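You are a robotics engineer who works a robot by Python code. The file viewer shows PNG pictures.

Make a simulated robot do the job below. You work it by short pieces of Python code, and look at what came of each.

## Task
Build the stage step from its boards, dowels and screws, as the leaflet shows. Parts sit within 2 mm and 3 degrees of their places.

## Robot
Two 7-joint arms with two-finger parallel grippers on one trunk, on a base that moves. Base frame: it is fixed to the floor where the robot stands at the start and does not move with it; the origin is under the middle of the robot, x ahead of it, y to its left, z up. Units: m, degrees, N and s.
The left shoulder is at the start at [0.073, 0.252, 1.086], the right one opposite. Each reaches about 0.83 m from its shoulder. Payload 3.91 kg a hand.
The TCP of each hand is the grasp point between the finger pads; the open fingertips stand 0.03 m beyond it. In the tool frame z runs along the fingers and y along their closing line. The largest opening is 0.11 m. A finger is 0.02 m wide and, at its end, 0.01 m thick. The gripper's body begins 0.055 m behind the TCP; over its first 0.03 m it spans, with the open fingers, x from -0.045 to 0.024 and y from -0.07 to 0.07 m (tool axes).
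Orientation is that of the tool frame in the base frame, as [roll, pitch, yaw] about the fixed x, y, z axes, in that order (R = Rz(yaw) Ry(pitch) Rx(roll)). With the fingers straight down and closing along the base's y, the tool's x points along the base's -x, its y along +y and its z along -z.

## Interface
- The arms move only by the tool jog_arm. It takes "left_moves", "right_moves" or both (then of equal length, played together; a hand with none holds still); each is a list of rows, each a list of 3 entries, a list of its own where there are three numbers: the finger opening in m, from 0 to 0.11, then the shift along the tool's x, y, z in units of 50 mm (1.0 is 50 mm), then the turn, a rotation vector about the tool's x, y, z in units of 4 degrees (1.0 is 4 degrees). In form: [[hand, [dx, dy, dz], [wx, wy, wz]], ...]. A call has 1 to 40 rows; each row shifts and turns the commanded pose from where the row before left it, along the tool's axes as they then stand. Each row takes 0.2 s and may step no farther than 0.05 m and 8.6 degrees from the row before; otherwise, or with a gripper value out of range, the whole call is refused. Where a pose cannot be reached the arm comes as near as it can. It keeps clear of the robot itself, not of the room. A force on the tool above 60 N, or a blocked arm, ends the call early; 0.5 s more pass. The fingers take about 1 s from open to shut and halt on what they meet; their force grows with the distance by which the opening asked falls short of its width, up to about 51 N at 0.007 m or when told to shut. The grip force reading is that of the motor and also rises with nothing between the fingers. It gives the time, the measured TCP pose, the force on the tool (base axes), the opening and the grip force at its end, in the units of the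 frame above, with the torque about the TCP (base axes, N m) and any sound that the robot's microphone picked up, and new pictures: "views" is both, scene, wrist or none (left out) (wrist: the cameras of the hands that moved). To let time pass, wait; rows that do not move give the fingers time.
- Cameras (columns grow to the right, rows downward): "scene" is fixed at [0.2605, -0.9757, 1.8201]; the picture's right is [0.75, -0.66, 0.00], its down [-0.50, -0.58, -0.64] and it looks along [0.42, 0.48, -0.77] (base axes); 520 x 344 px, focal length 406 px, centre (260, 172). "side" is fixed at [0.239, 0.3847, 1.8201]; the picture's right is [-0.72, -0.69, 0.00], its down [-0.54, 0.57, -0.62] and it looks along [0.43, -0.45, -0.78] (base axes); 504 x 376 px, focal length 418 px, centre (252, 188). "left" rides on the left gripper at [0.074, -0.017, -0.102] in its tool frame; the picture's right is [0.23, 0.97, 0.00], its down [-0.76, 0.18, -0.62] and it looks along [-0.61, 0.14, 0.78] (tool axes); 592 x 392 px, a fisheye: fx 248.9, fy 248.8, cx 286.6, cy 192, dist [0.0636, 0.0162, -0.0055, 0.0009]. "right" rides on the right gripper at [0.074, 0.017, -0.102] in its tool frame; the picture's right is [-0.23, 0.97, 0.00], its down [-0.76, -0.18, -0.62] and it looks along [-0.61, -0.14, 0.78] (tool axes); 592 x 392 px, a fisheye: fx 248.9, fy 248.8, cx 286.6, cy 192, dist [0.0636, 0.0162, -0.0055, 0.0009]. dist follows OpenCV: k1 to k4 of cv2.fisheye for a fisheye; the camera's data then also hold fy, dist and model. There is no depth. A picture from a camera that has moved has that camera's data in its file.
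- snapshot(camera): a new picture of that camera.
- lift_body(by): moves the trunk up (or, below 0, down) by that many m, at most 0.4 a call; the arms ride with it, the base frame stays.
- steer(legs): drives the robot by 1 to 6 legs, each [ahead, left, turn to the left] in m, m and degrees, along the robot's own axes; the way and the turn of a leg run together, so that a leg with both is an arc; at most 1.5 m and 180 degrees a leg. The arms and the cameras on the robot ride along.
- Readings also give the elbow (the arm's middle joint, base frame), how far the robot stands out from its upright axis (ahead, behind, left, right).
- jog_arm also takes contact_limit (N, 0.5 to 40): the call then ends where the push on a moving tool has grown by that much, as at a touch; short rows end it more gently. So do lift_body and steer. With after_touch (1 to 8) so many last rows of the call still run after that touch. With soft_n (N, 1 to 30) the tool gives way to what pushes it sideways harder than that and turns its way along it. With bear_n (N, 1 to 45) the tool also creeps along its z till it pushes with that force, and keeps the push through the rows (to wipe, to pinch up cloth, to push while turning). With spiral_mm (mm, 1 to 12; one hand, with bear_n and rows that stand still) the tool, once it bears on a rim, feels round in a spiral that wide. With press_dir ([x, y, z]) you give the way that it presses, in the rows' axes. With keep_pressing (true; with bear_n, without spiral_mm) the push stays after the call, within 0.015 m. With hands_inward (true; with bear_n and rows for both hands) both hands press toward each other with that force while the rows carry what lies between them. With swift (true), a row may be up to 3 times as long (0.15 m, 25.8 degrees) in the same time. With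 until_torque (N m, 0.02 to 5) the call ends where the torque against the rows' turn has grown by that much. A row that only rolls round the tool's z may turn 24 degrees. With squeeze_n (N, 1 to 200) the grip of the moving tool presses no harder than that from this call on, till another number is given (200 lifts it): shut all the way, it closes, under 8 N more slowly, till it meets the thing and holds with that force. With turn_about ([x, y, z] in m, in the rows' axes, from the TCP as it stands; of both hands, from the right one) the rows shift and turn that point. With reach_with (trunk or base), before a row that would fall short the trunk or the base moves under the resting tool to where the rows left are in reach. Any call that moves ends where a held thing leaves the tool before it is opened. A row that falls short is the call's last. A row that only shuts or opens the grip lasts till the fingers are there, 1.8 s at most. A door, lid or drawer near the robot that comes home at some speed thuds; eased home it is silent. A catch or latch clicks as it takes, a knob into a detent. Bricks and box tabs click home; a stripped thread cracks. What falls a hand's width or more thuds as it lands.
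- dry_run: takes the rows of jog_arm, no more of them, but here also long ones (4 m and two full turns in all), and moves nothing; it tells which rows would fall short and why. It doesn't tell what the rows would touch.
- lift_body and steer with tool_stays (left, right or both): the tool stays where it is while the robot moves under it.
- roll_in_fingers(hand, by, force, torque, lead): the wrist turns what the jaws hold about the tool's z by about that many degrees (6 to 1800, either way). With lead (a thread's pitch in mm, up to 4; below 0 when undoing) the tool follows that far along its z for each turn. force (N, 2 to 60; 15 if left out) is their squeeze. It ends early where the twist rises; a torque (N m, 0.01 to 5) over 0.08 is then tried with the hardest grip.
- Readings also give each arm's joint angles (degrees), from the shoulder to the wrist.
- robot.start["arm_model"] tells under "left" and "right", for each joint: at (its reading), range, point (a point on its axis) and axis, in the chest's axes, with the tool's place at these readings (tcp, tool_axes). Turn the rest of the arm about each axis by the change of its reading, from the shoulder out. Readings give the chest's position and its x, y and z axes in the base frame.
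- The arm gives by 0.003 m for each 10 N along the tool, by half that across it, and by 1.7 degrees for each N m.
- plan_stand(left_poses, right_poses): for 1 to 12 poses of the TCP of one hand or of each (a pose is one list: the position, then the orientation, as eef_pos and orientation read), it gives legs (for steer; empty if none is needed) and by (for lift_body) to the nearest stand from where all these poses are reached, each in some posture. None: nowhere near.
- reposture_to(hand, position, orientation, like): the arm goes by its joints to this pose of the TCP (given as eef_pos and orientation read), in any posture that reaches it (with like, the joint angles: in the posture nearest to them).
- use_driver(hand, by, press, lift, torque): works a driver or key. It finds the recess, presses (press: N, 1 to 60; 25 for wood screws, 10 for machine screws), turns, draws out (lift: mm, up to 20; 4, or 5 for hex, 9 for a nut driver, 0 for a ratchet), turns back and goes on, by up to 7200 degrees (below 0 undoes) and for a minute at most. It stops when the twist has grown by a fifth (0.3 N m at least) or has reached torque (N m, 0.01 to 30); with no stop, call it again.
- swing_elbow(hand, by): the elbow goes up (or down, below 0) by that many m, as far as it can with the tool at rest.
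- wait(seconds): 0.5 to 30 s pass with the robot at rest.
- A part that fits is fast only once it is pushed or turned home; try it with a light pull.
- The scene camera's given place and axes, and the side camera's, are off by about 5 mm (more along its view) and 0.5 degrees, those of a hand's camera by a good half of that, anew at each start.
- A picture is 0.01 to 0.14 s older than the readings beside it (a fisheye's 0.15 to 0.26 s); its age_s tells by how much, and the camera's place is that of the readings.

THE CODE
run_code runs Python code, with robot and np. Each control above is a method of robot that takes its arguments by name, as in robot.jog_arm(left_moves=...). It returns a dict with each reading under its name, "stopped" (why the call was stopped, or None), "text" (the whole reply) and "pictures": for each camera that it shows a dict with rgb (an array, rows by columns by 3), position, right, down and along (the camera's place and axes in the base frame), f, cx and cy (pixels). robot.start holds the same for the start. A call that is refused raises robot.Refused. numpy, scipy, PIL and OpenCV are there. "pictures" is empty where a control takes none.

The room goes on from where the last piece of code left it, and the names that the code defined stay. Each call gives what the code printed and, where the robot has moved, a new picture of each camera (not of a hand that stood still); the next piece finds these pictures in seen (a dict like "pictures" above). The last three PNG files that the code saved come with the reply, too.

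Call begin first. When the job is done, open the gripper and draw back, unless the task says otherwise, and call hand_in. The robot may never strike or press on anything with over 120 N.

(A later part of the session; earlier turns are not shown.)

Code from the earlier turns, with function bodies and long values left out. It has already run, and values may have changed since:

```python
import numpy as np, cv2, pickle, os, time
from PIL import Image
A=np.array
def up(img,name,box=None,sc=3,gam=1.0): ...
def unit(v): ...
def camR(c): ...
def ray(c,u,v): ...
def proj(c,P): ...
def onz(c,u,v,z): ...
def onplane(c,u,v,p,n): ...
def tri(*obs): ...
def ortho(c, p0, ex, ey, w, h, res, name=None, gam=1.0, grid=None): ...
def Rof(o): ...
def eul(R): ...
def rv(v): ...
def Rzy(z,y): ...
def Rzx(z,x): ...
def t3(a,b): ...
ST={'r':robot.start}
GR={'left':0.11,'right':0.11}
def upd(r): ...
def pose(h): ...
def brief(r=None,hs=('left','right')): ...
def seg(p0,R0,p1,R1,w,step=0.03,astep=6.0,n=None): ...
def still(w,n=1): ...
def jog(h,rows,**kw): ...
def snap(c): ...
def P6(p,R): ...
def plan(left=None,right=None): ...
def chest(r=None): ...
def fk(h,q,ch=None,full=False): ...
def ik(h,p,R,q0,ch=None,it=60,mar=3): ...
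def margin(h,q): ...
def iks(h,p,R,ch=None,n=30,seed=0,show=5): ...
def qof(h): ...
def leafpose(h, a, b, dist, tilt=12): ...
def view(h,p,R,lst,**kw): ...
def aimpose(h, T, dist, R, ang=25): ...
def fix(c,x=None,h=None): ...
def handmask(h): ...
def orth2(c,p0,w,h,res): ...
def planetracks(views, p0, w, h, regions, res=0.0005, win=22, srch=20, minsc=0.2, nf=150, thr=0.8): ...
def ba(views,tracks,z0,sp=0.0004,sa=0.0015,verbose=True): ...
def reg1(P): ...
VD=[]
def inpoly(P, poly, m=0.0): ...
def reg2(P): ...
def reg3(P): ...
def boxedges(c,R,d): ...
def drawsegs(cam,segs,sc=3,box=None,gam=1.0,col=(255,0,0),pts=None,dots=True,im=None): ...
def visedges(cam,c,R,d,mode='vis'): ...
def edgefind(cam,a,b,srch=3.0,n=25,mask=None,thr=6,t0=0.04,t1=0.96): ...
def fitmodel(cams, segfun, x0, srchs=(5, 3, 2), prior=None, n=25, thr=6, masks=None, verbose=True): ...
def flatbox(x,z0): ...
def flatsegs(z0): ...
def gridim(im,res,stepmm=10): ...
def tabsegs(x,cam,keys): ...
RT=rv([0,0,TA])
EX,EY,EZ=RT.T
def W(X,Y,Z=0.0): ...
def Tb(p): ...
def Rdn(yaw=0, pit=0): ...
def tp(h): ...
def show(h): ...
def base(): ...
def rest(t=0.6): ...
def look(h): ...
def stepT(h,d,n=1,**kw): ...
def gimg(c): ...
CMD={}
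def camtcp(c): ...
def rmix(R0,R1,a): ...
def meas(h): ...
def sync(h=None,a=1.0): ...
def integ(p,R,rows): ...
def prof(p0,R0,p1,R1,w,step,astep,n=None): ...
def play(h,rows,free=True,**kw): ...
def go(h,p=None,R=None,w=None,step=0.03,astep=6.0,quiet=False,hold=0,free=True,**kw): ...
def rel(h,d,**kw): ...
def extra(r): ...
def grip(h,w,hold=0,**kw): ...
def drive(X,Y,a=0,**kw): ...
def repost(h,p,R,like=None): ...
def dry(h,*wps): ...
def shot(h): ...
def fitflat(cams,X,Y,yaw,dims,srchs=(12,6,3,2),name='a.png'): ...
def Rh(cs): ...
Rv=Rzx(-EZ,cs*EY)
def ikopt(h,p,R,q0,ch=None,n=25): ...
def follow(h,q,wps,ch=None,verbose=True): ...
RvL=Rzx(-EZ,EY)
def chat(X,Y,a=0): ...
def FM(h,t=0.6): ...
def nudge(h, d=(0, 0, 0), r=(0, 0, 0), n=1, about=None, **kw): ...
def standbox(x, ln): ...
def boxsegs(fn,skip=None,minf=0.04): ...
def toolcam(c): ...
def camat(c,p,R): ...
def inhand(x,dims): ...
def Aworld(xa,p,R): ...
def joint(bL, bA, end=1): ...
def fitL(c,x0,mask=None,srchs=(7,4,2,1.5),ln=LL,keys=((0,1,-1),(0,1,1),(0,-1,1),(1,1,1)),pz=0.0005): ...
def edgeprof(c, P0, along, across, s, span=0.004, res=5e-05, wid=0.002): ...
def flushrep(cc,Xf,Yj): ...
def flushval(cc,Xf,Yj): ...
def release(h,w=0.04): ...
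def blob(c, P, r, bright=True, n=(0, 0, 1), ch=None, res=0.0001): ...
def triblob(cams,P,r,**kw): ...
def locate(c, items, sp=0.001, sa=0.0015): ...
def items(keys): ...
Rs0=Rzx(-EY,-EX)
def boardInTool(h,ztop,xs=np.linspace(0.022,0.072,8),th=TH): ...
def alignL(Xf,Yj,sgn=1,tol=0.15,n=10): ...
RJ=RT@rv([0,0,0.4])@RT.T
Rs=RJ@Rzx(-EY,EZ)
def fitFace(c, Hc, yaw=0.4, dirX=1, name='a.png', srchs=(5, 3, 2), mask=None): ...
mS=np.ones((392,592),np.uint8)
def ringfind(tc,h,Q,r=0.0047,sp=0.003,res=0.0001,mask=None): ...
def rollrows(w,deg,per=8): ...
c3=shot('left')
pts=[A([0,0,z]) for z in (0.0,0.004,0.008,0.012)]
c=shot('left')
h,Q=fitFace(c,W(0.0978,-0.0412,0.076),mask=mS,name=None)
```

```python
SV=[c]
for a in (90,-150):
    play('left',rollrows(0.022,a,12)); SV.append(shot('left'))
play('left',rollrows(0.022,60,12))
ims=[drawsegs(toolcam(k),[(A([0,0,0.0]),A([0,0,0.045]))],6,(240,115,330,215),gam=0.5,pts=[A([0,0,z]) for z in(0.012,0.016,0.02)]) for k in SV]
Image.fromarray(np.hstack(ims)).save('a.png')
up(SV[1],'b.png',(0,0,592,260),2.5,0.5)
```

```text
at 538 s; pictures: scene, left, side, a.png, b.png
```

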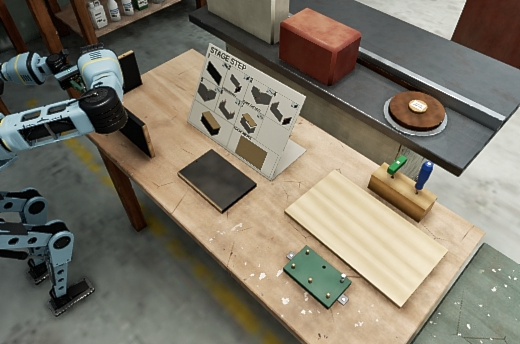

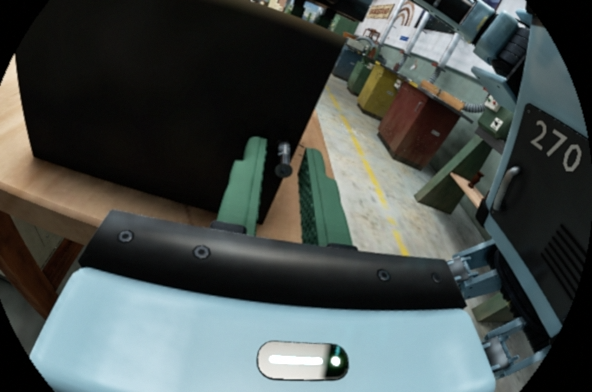

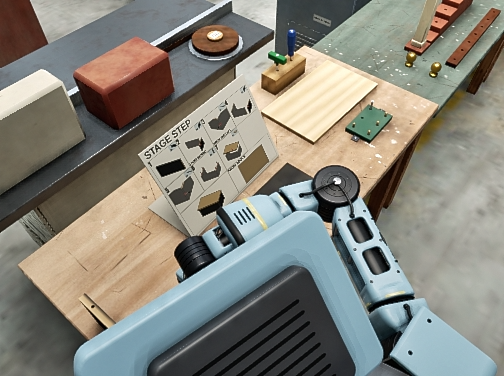

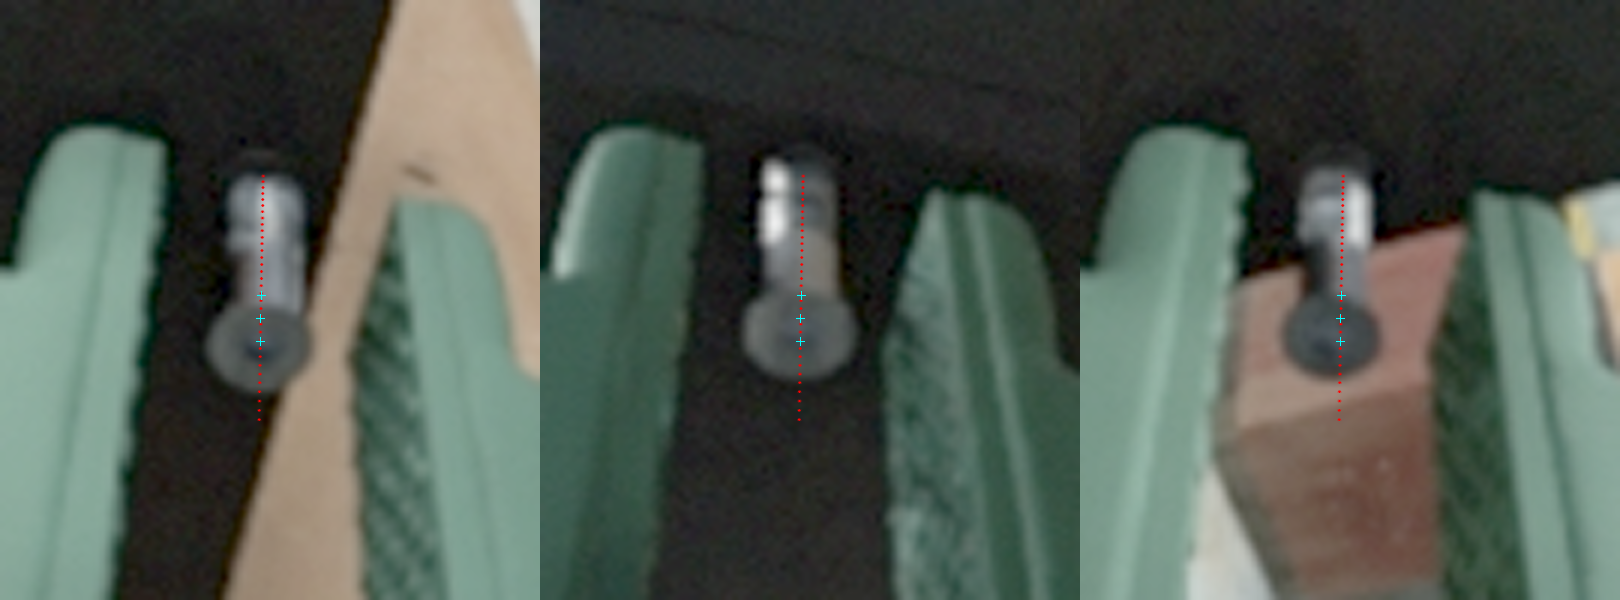

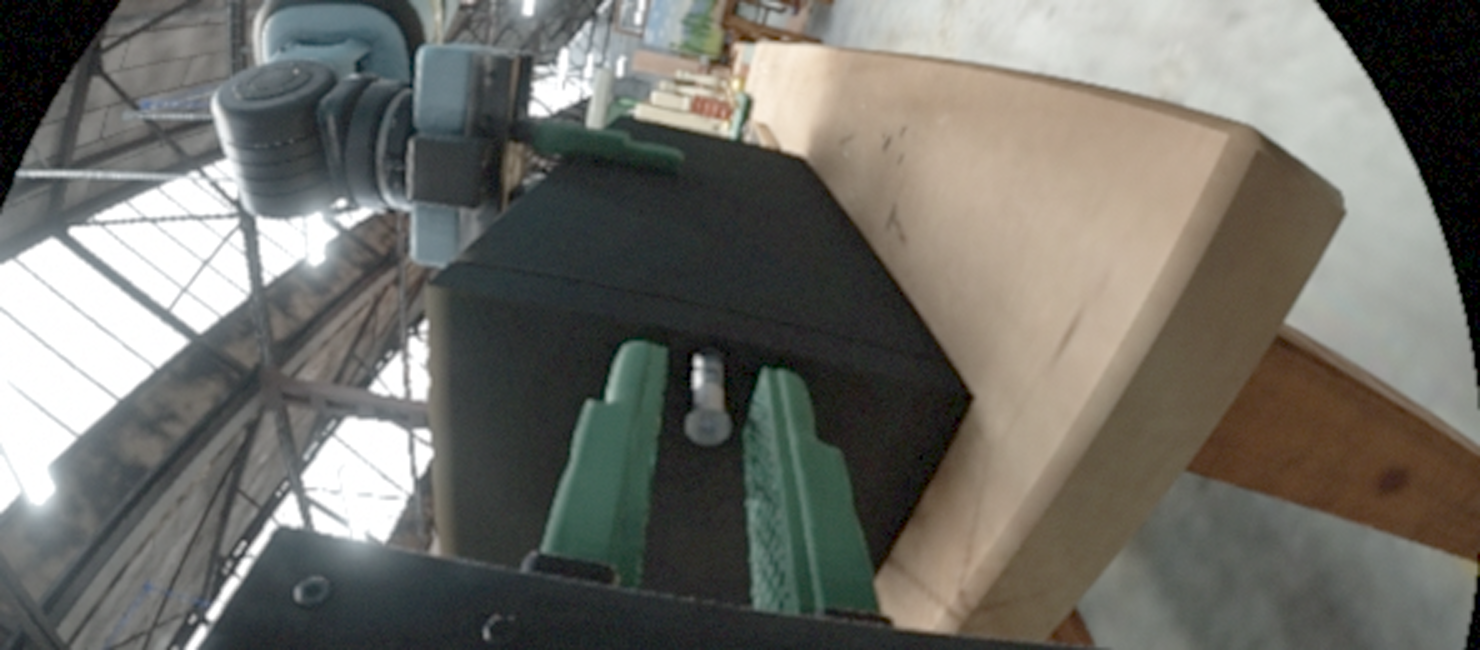

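```python
go('left',W(0.098,0.09,0.076),Rs,step=0.008,quiet=True)
release('right')
rel('right',[0,0,0.08],step=0.01,quiet=True)
go('left',W(0.10,0.13,0.12),Rs0,quiet=True)
go('left',W(0.06,0.13,0.27),Rdn(),quiet=True)
go('right',W(0.0,-0.30,0.29),Rv,quiet=True)
b1=shot('right')
go('right',W(-0.06,-0.44,0.27),Rv,quiet=True)
b2=shot('right')
Image.fromarray(np.hstack([drawsegs(k,[],3,(340,0,592,330),gam=0.7) for k in(b1,b2)])).save('a.png'); print(base())
```

```text
right T [  97.9 -224.8  124.4] z [-0.005  0.002 -1.   ] y [-1.    -0.003  0.005] F [ 1.1 -0.7  0.1] M [ 0.01 -0.    0.  ] w 0.0397 g 0.2 q [130, 37, -100, 109, 96, -83, -20]
[-0.379  -0.0706 -0.9492]
at 557 s; pictures: scene, right, left, side, a.png
```

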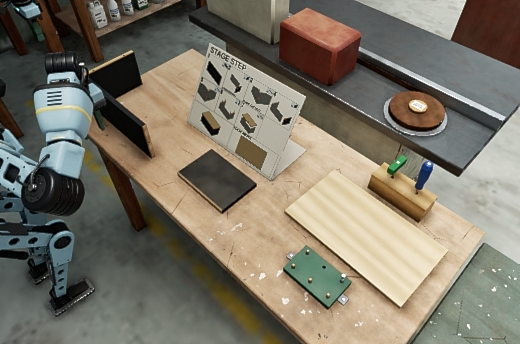

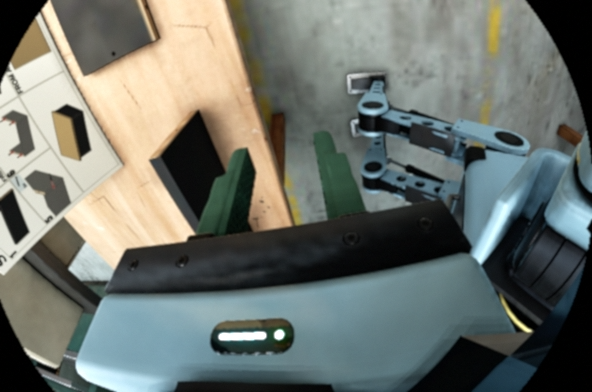

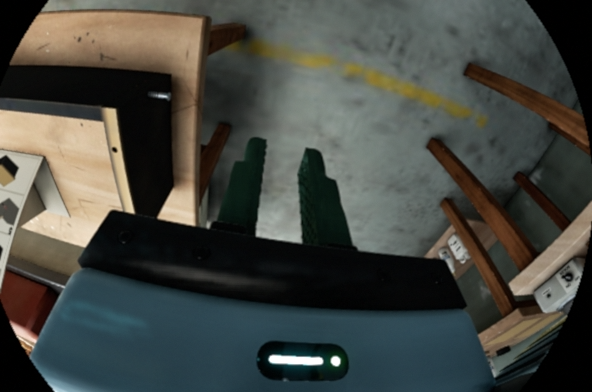

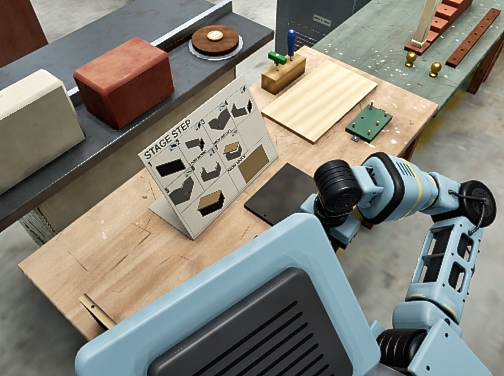

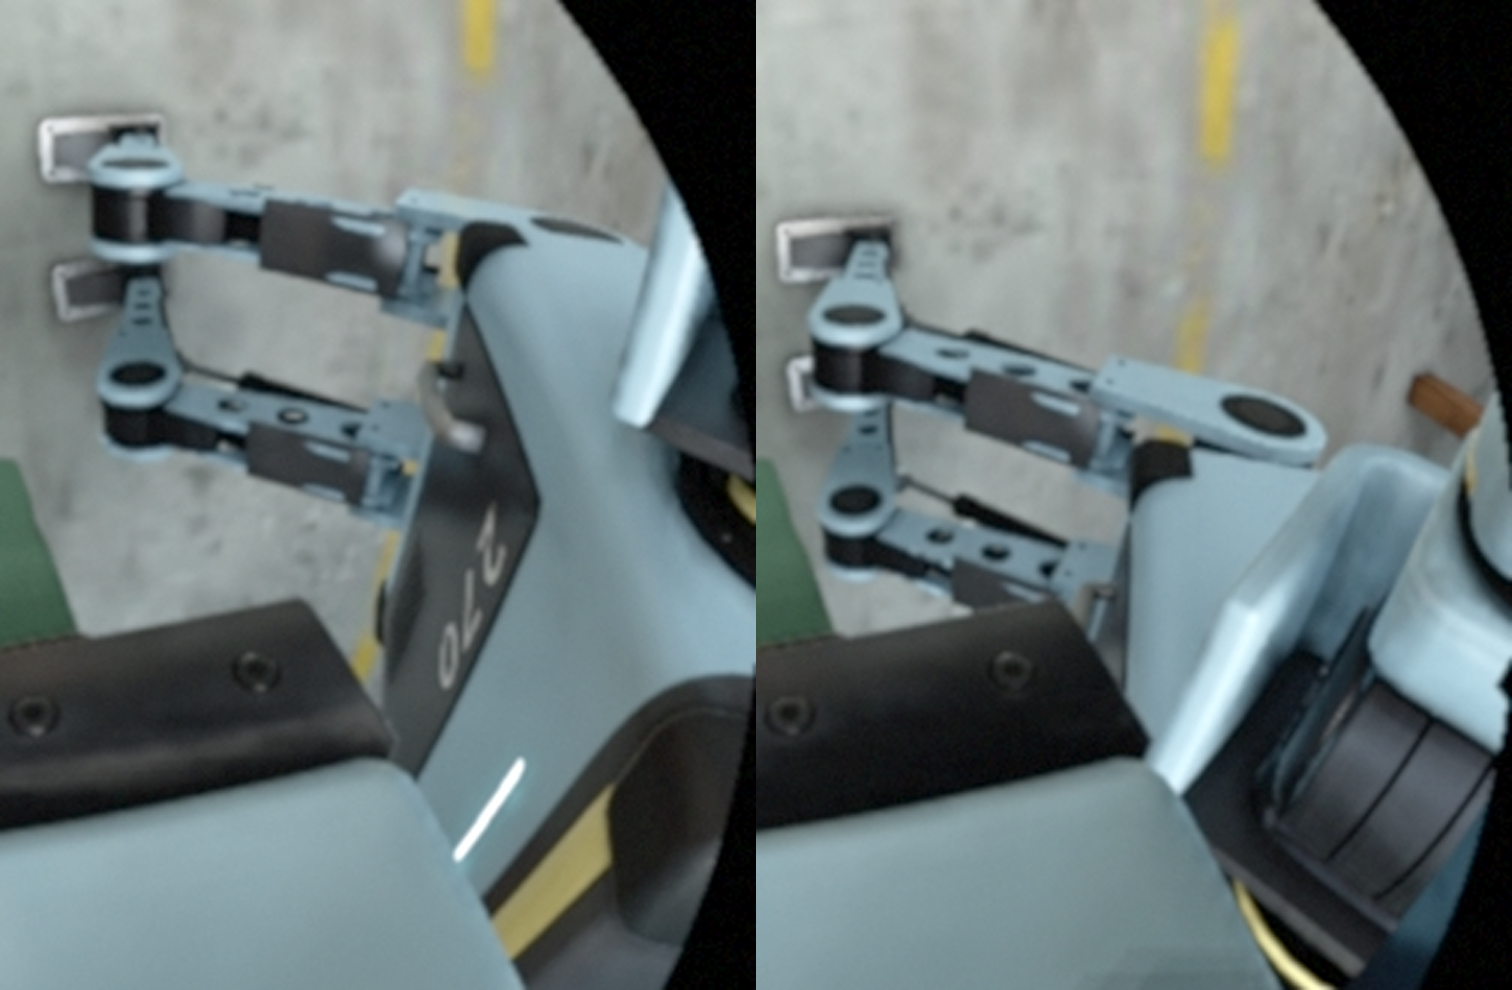

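```python
f=lambda u,v:(340+(u%756)/3,v/3)
b_=base()
for nm,a,b in [('chest corner',(458,232),(1133,447)),('panel corner',(467,298),(1131,518)),('knee',(92,205),(812,362)),('handle',(425,372),(1085,590))]:
    P,e=tri((b1,*f(*a)),(b2,*f(*b))); print(nm,Tb(P)-A([b_[0],b_[1],0]),e)
VDc=[fix(c) for c in VD]
g=lambda u,v,i:(VDc[i],419-(u-1)/3,189-(v-570*i-1)/3)
KT,e=tri(g(341,252,0),g(337,809,1),g(353,1366,2)); print('key top',Tb(KT)*1000,e)
KH,e=tri(g(373,423,0),g(375,997,1),g(377,1527,2)); print('hole',Tb(KH)*1000,e)
BT,e=tri(g(570,32,0),g(520,585,1),g(563,1188,2)); print('blue top',Tb(BT)*1000,e)
Image.fromarray(np.hstack([ortho(c,KT,-EY,-EX,0.05,0.11,0.0001) for c in VDc])).save('a.png')
```

```text
chest corner [-0.0118 -0.1606 -0.0226] [0.1, 0.1]
panel corner [ 0.008  -0.1312  0.0166] [0.2, 0.2]
knee [ 0.1606 -0.1316 -0.3018] [1.4, 1.4]
handle [ 0.0488 -0.0946  0.0371] [0.5, 0.5]
key top [  542.6323 -1077.3879   135.9301] [0.4, 0.3, 0.2]
hole [  539.3716 -1078.6439    70.1733] [0.5, 0.4, 0.7]
blue top [  540.4753 -1158.5223   195.2034] [0.1, 0.4, 0.4]
at 557 s; pictures: a.png
```

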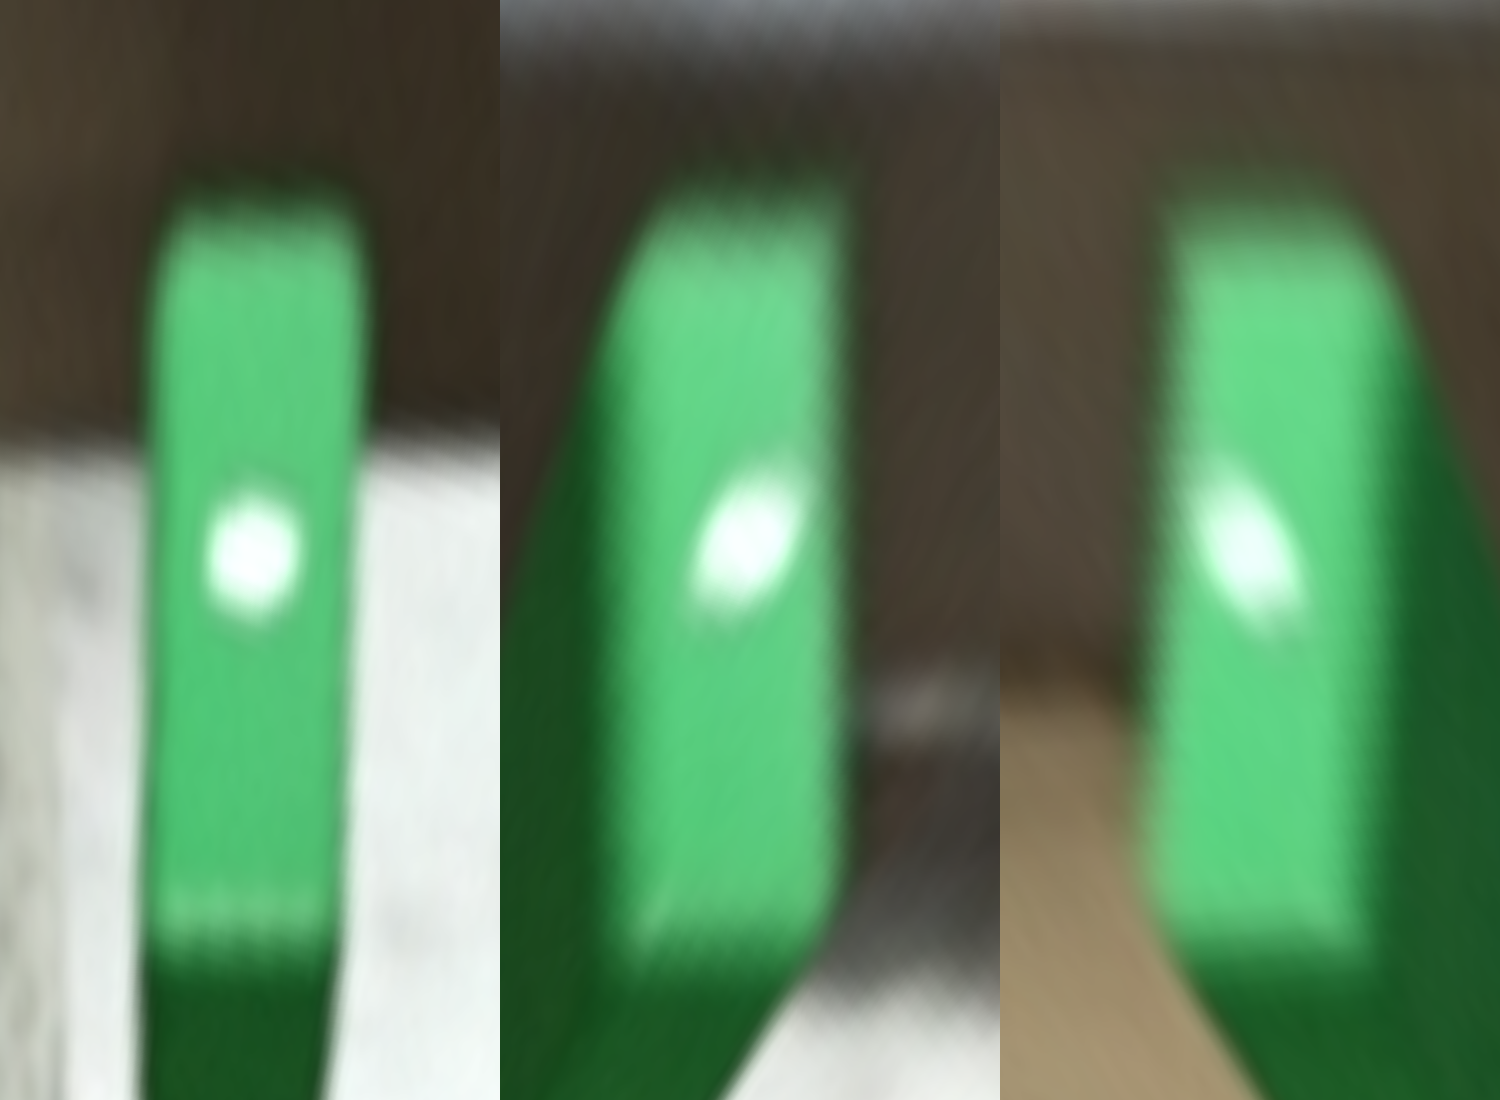

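```python
go('right',W(-0.03,-0.36,0.29),Rv,quiet=True); go('left',W(0.04,0.06,0.30),Rdn(),quiet=True)
drive(-0.38,-1.08)
r=upd(robot.steer(legs=[[0,0,-22.0]])); rest(); sync(); print(base())
drive(-0.21,-1.08,-22)
show('left'); show('right')
K=Tb(KT)
dry('left',(W(0.35,-1.05,0.29),RvL),(W(K[0],K[1],0.24),RvL),(W(K[0],K[1],0.14),RvL))
```

```text
base [-0.3689 -1.0838  0.3508] None
[ -0.3606  -1.0831 -20.7492]
base [ -0.2162  -1.0856 -22.3492] None
left T [  220.6 -1116.4   300.9] z [-0.001 -0.002 -1.   ] y [ 0.367  0.93  -0.002] F [-0.8 -0.9  0.6] M [ 0.04 -0.02  0.03] w 0.0219 g 0.1 q [140, 36, -79, 112, 114, -104, 81]
right T [    2.1 -1481.4   289.2] z [ 0.004 -0.005 -1.   ] y [-0.931  0.366 -0.005] F [-0.7 -0.4 -0.3] M [ 0.01 -0.01 -0.01] w 0.0397 g 0.0 q [151, 66, -87, 129, 119, -105, -24]
5 8 10 every row is in reach
at 574 s; pictures: scene, right, left, side
```

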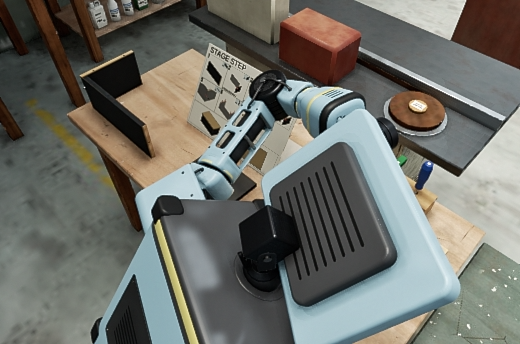

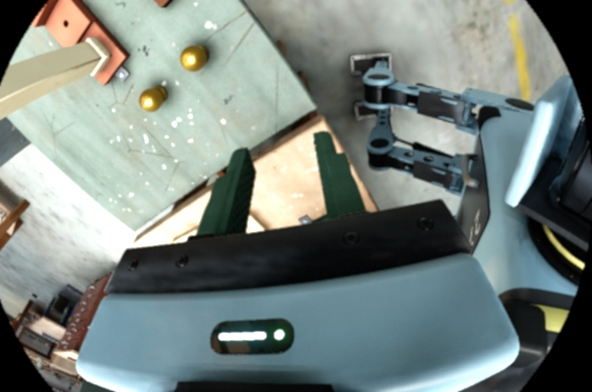

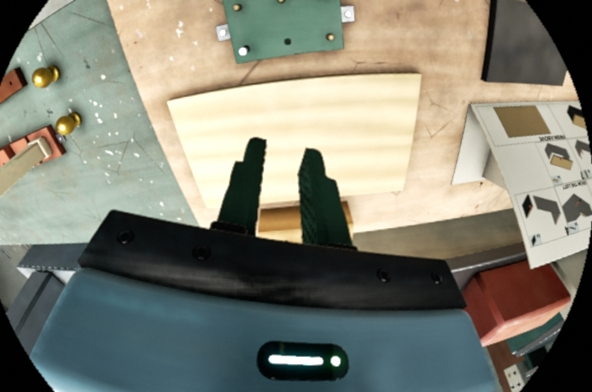

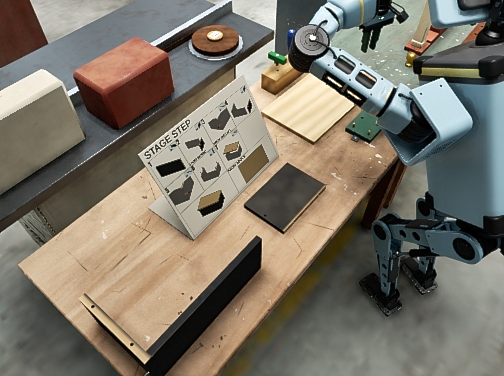

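```python
VT=[shot('left')]
go('left',W(0.35,-1.05,0.29),RvL,w=0.108,quiet=True); VT.append(shot('left'))
go('left',W(K[0],K[1],0.235),RvL); k1=shot('left'); VT.append(k1)
go('left',W(K[0],K[1],0.185),RvL,step=0.008); k2=shot('left')
Pk,e=triblob([k1,k2]+VDc,KT,0.0045,ch=0); print(Tb(Pk)*1000,e)
Image.fromarray(np.hstack([gridim(ortho(c,KT,-EY,-EX,0.07,0.11,0.0001),0.0001) for c in (k1,k2)])).save('a.png')
```

```text
go err 1.6mm 0.3deg left T [  541.5 -1078.3   234.4] z [-0.003 -0.003 -1.   ] y [ 1.     0.001 -0.003] F [-0.9  0.7  0.6] M [-0.02  0.   -0.01] w 0.1078 g 0.0 q [133, 16, -91, 25, 93, -101, -58]
go err 1.2mm 0.3deg left T [  542.9 -1078.5   184.6] z [ 0.    -0.003 -1.   ] y [ 1.     0.003 -0.   ] F [ 0.2 -0.1 -0.4] M [-0.01 -0.01  0.  ] w 0.1078 g 0.0 q [128, 20, -90, 33, 91, -97, -54]
[  543.0598 -1077.2309   135.7485] [0.6, 0.6, 0.5, 0.4, 0.3]
at 583 s; pictures: scene, left, side, a.png
```

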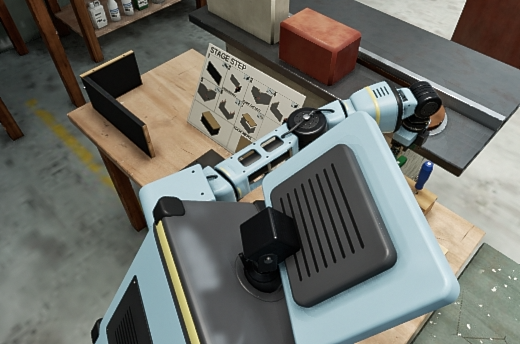

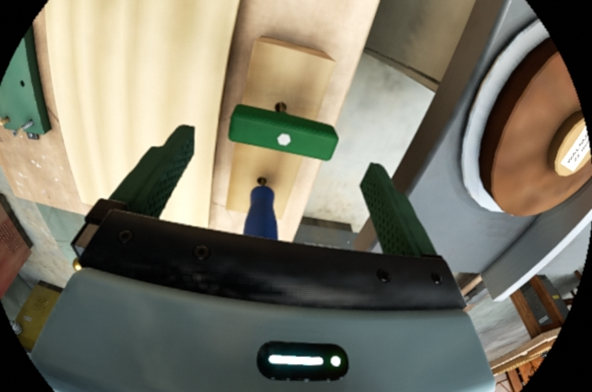

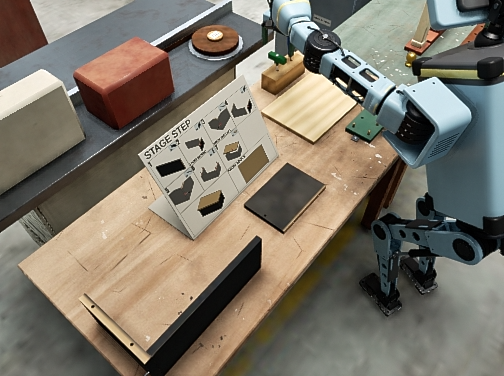

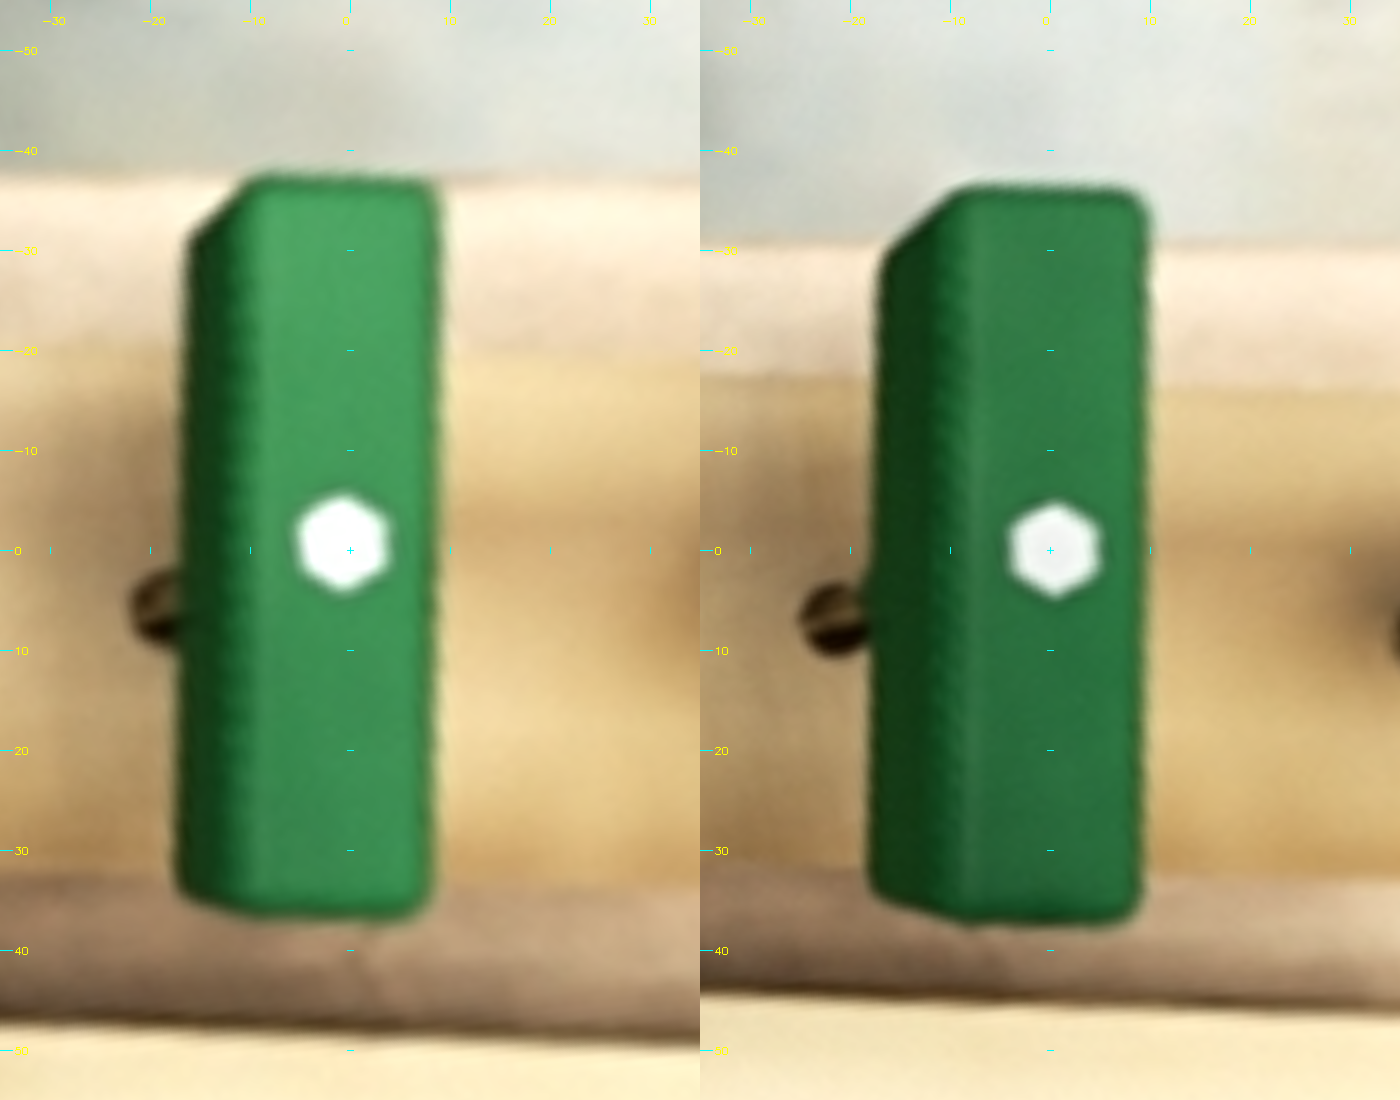

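```python
ax=unit(RT@A([0.032,0.012,1.0])); RK=Rzx(-ax,RT@rv([0,0,-0.7])@A([0,1,0]))
KG=Pk-0.005*ax
go('left',KG+0.045*ax,RK,step=0.005,quiet=True)
go('left',KG,RK,step=0.004,contact_limit=4)
c=shot('left'); tc=toolcam(c); Q,_=blob(tc,A([0,0,-0.005]),0.0045,n=(0,0,1),ch=0); print('mark in tool',Q*1000)
Image.fromarray(drawsegs(tc,[(A([0,0,-0.005]),A([0,0,0.12]))],4,(130,50,450,240),gam=0.7,pts=[A([0,0,-0.005]),Q])).save('a.png')
```

```text
go err 0.4mm 0.3deg left T [  543.1 -1077.2   130.4] z [-0.031 -0.007 -0.999] y [ 0.999 -0.013 -0.031] F [ 0.7 -0.2  0.7] M [-0.02  0.04  0.02] w 0.1078 g 0.0 q [123, 19, -88, 31, 90, -94, -56]
mark in tool [ 1.1868 -0.4654 -5.    ]
at 587 s; pictures: scene, left, side, a.png
```

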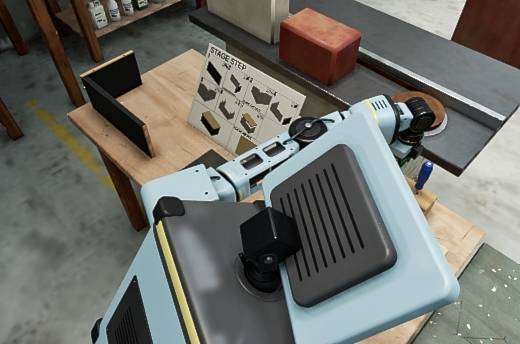

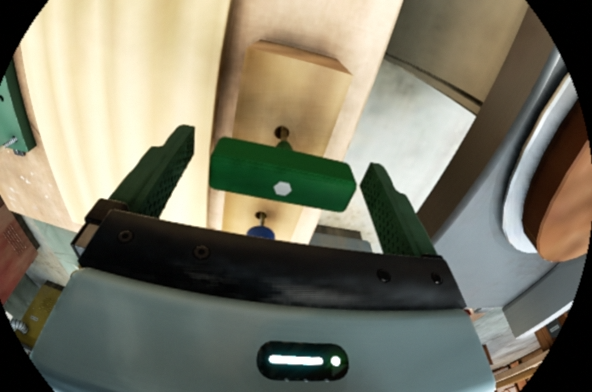

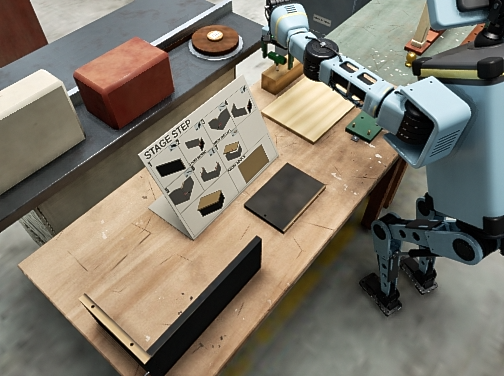

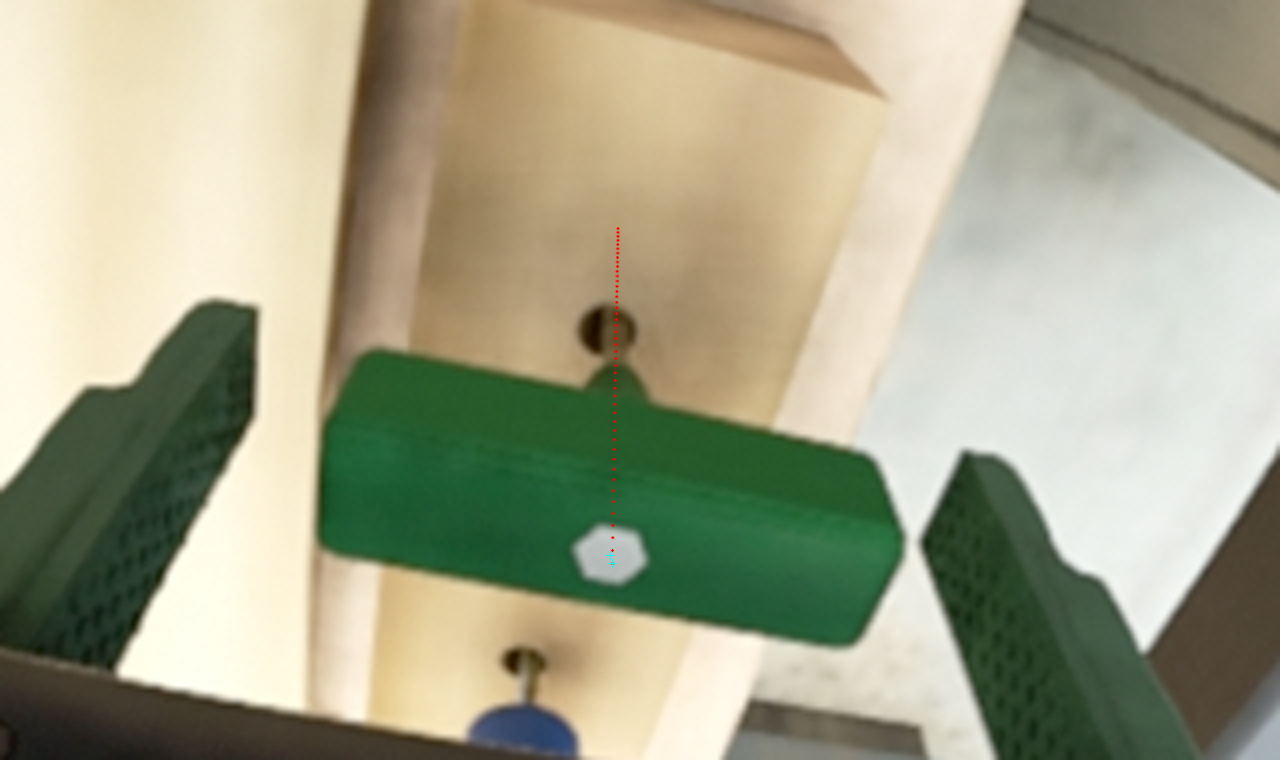

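```python
nudge('left',(-0.3,0.7,0))
grip('left',0.08); jog('left',still(0.075,2)+still(0.071,2)); grip('left',0.0,hold=2)
KGRASP=CMD['left']; KBASE=base(); kin=shot('left')
go('left',CMD['left'][0]+0.075*ax,None,step=0.004,contact_limit=8,free=False)
go('left',CMD['left'][0]+0.04*ax-0.03*EX,None,step=0.01)
c=shot('left'); tc=toolcam(c)
Image.fromarray(drawsegs(tc,[(A([0,0,-0.005]),A([0,0,0.12]))],6,(190,70,390,230),gam=0.7,pts=[A([0,0,z]) for z in(0.1,0.11,0.12,0.13)])).save('a.png')
```

```text
left T [  543.  -1076.5   132. ] z [-0.031 -0.007 -0.999] y [ 0.999 -0.013 -0.031] F [-0.2  0.4 -0.2] M [ 0.    0.03 -0.03] w 0.0797 g 0.0 q [123, 20, -88, 32, 90, -94, -56]
left T [  542.9 -1076.4   132.1] z [-0.031 -0.007 -0.999] y [ 0.999 -0.013 -0.031] F [-0.9  0.3 -0.1] M [-0.02 -0.02  0.  ] w 0.0754 g 50.4 q [123, 20, -88, 32, 90, -94, -56]
go err 2.1mm 0.3deg left T [  544.5 -1076.7   204.2] z [-0.031 -0.007 -0.999] y [ 0.999 -0.013 -0.031] F [-0.6  0.5 -0.3] M [-0.01  0.02  0.  ] w 0.0754 g 50.0 q [129, 13, -86, 19, 89, -100, -63]
go err 1.0mm 0.3deg left T [  515.8 -1075.7   245.8] z [-0.031 -0.007 -0.999] y [ 0.999 -0.013 -0.031] F [ 0.4  0.1 -0.3] M [-0.03 -0.04  0.01] w 0.0754 g 50.3 q [132, 23, -86, 40, 92, -104, -50]
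at 597 s; pictures: scene, left, side, a.png
```

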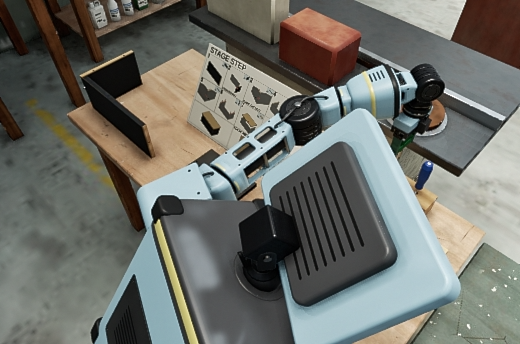

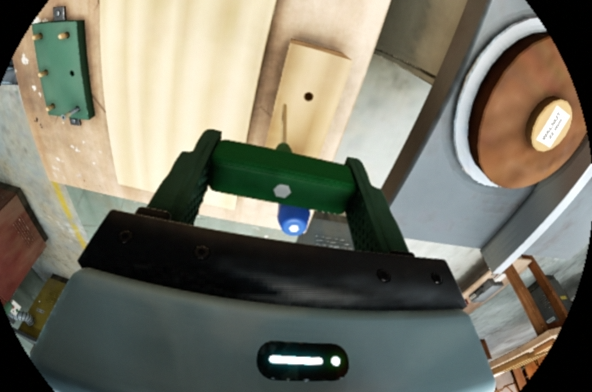

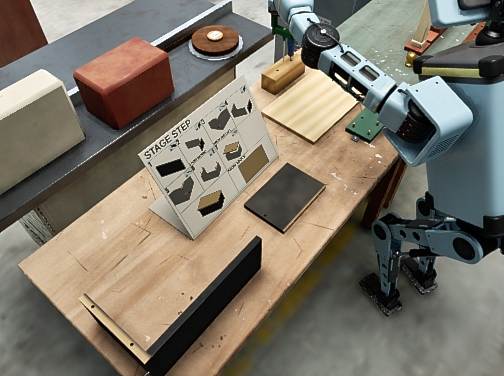

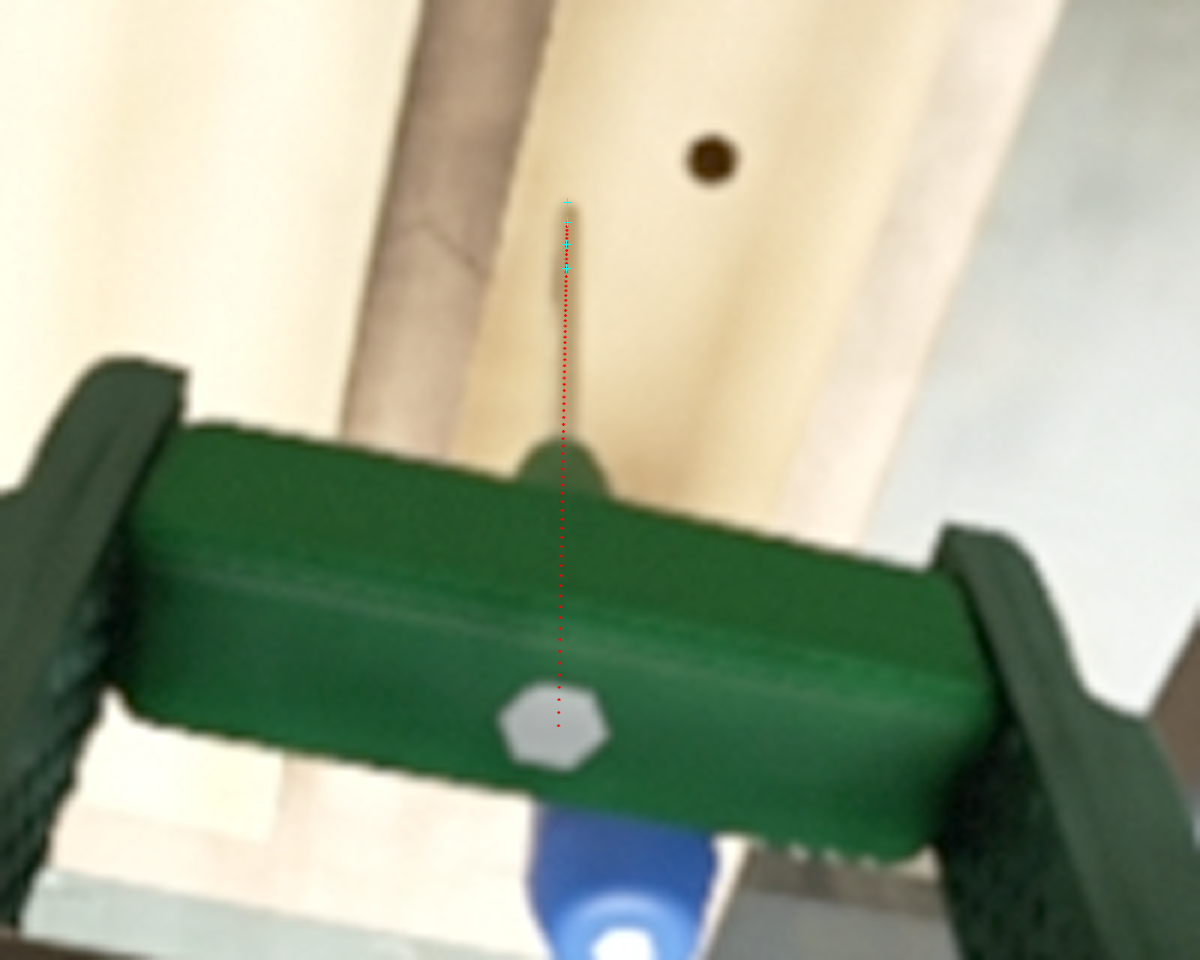

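```python
KHOLE=onz(c,190+711/6-0.42,70+160/6-0.42,KH[2]); print(Tb(KHOLE)*1000)
go('left',W(0.40,-1.06,0.30),RvL,quiet=True)
go('left',W(0.17,-1.03,0.33),RT@rv([0,0,-22])@RT.T@Rdn(),quiet=True)
drive(-0.40,-1.08,-22)
r=upd(robot.steer(legs=[[0,0,22.0]])); rest(); sync(); print(base()); show('left')
drive(-0.39,-0.6); drive(-0.38,-0.08)
show('left'); show('right')
```

```text
[  539.2322 -1078.9008    70.1733]
base [ -0.3994  -1.0779 -21.6492] None
[-0.4027 -1.0773  0.7508]
left T [ -68.2 -879.8  330.3] z [ 0.002  0.002 -1.   ] y [-0.017  1.     0.002] F [ 0.3  0.3 -0.9] M [ 0.02 -0.01 -0.02] w 0.0754 g 50.2 q [157, 50, -86, 126, 128, -100, 81]
base [-0.3864 -0.6051  0.2508] None
base [-0.374  -0.0885 -0.1492] None
left T [-39.6 103.  329.4] z [ 0.002 -0.    -1.   ] y [ 0.001  1.    -0.   ] F [-0.4 -0.7 -0.5] M [-0.02 -0.03  0.  ] w 0.0754 g 50.5 q [157, 50, -86, 126, 128, -100, 81]
right T [ -24.9 -376.6  289.9] z [ 0.002 -0.002 -1.   ] y [-1.    -0.01  -0.002] F [-0.7 -0.3 -0.1] M [-0.02 -0.01 -0.02] w 0.0397 g 0.1 q [151, 66, -87, 129, 119, -105, -24]
at 618 s; pictures: scene, right, left, side
```

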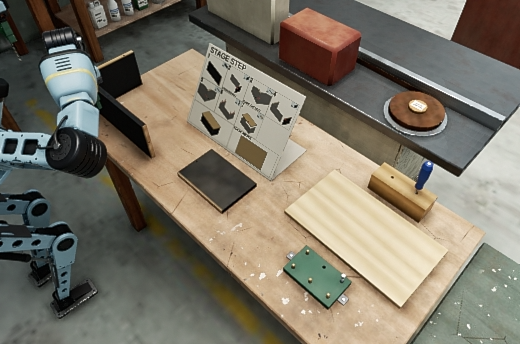

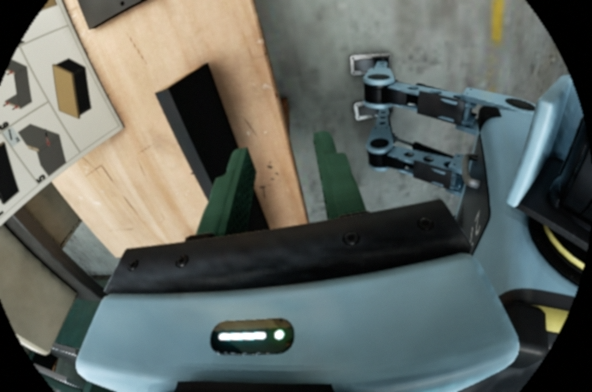

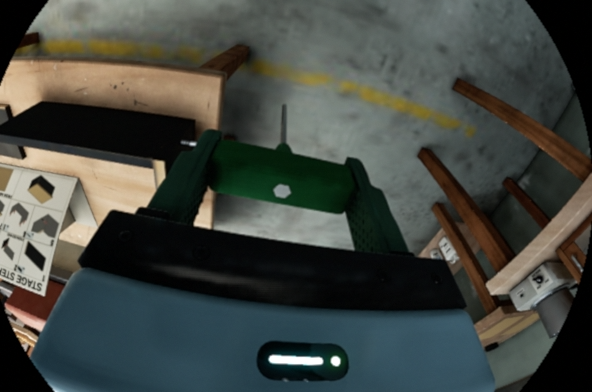

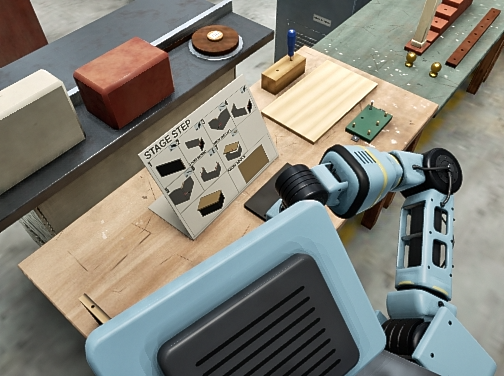

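```python
go('left',W(0.06,0.20,0.27),Rdn(),quiet=True)
go('left',W(0.09,0.19,0.12),Rs0,quiet=True)
Rs90=RJ@Rs0
go('left',W(0.098,0.137,0.0755),Rs90,step=0.01)
go('right',W(0.098,-0.15,0.28),Rv,w=0.11,quiet=True)
go('right',W(0.098,-0.01,0.225),Rv,step=0.015)
kr=shot('right'); kl=look('left')
p,R=CMD['left']
Image.fromarray(gridim(ortho(kr,W(0.098,0.03,0.0755),-EY,-EX,0.16,0.04,0.0001,gam=0.7),0.0001)).save('a.png')
Image.fromarray(drawsegs(toolcam(kl),[],10,(240,70,330,160),gam=0.6,pts=[A([0,0,z]) for z in(0.125,0.146)])).save('b.png')
```

```text
go err 0.4mm 0.2deg left T [ 98.3 136.9  75.3] z [ 0.004 -1.     0.003] y [ 0.    -0.003 -1.   ] F [-0.5  0.   0. ] M [ 0.02  0.03 -0.02] w 0.0754 g 50.6 q [55, 54, -37, 92, 150, -67, -6]
go err 1.2mm 0.1deg right T [ 97.2 -10.5 224.2] z [ 0.002 -0.002 -1.   ] y [-1.     0.001 -0.002] F [-0.2 -0.2  0. ] M [-0.01 -0.04  0.02] w 0.1094 g 0.0 q [140, -1, -94, 79, 109, -90, -11]
at 631 s; pictures: scene, right, left, side, a.png, b.png
```

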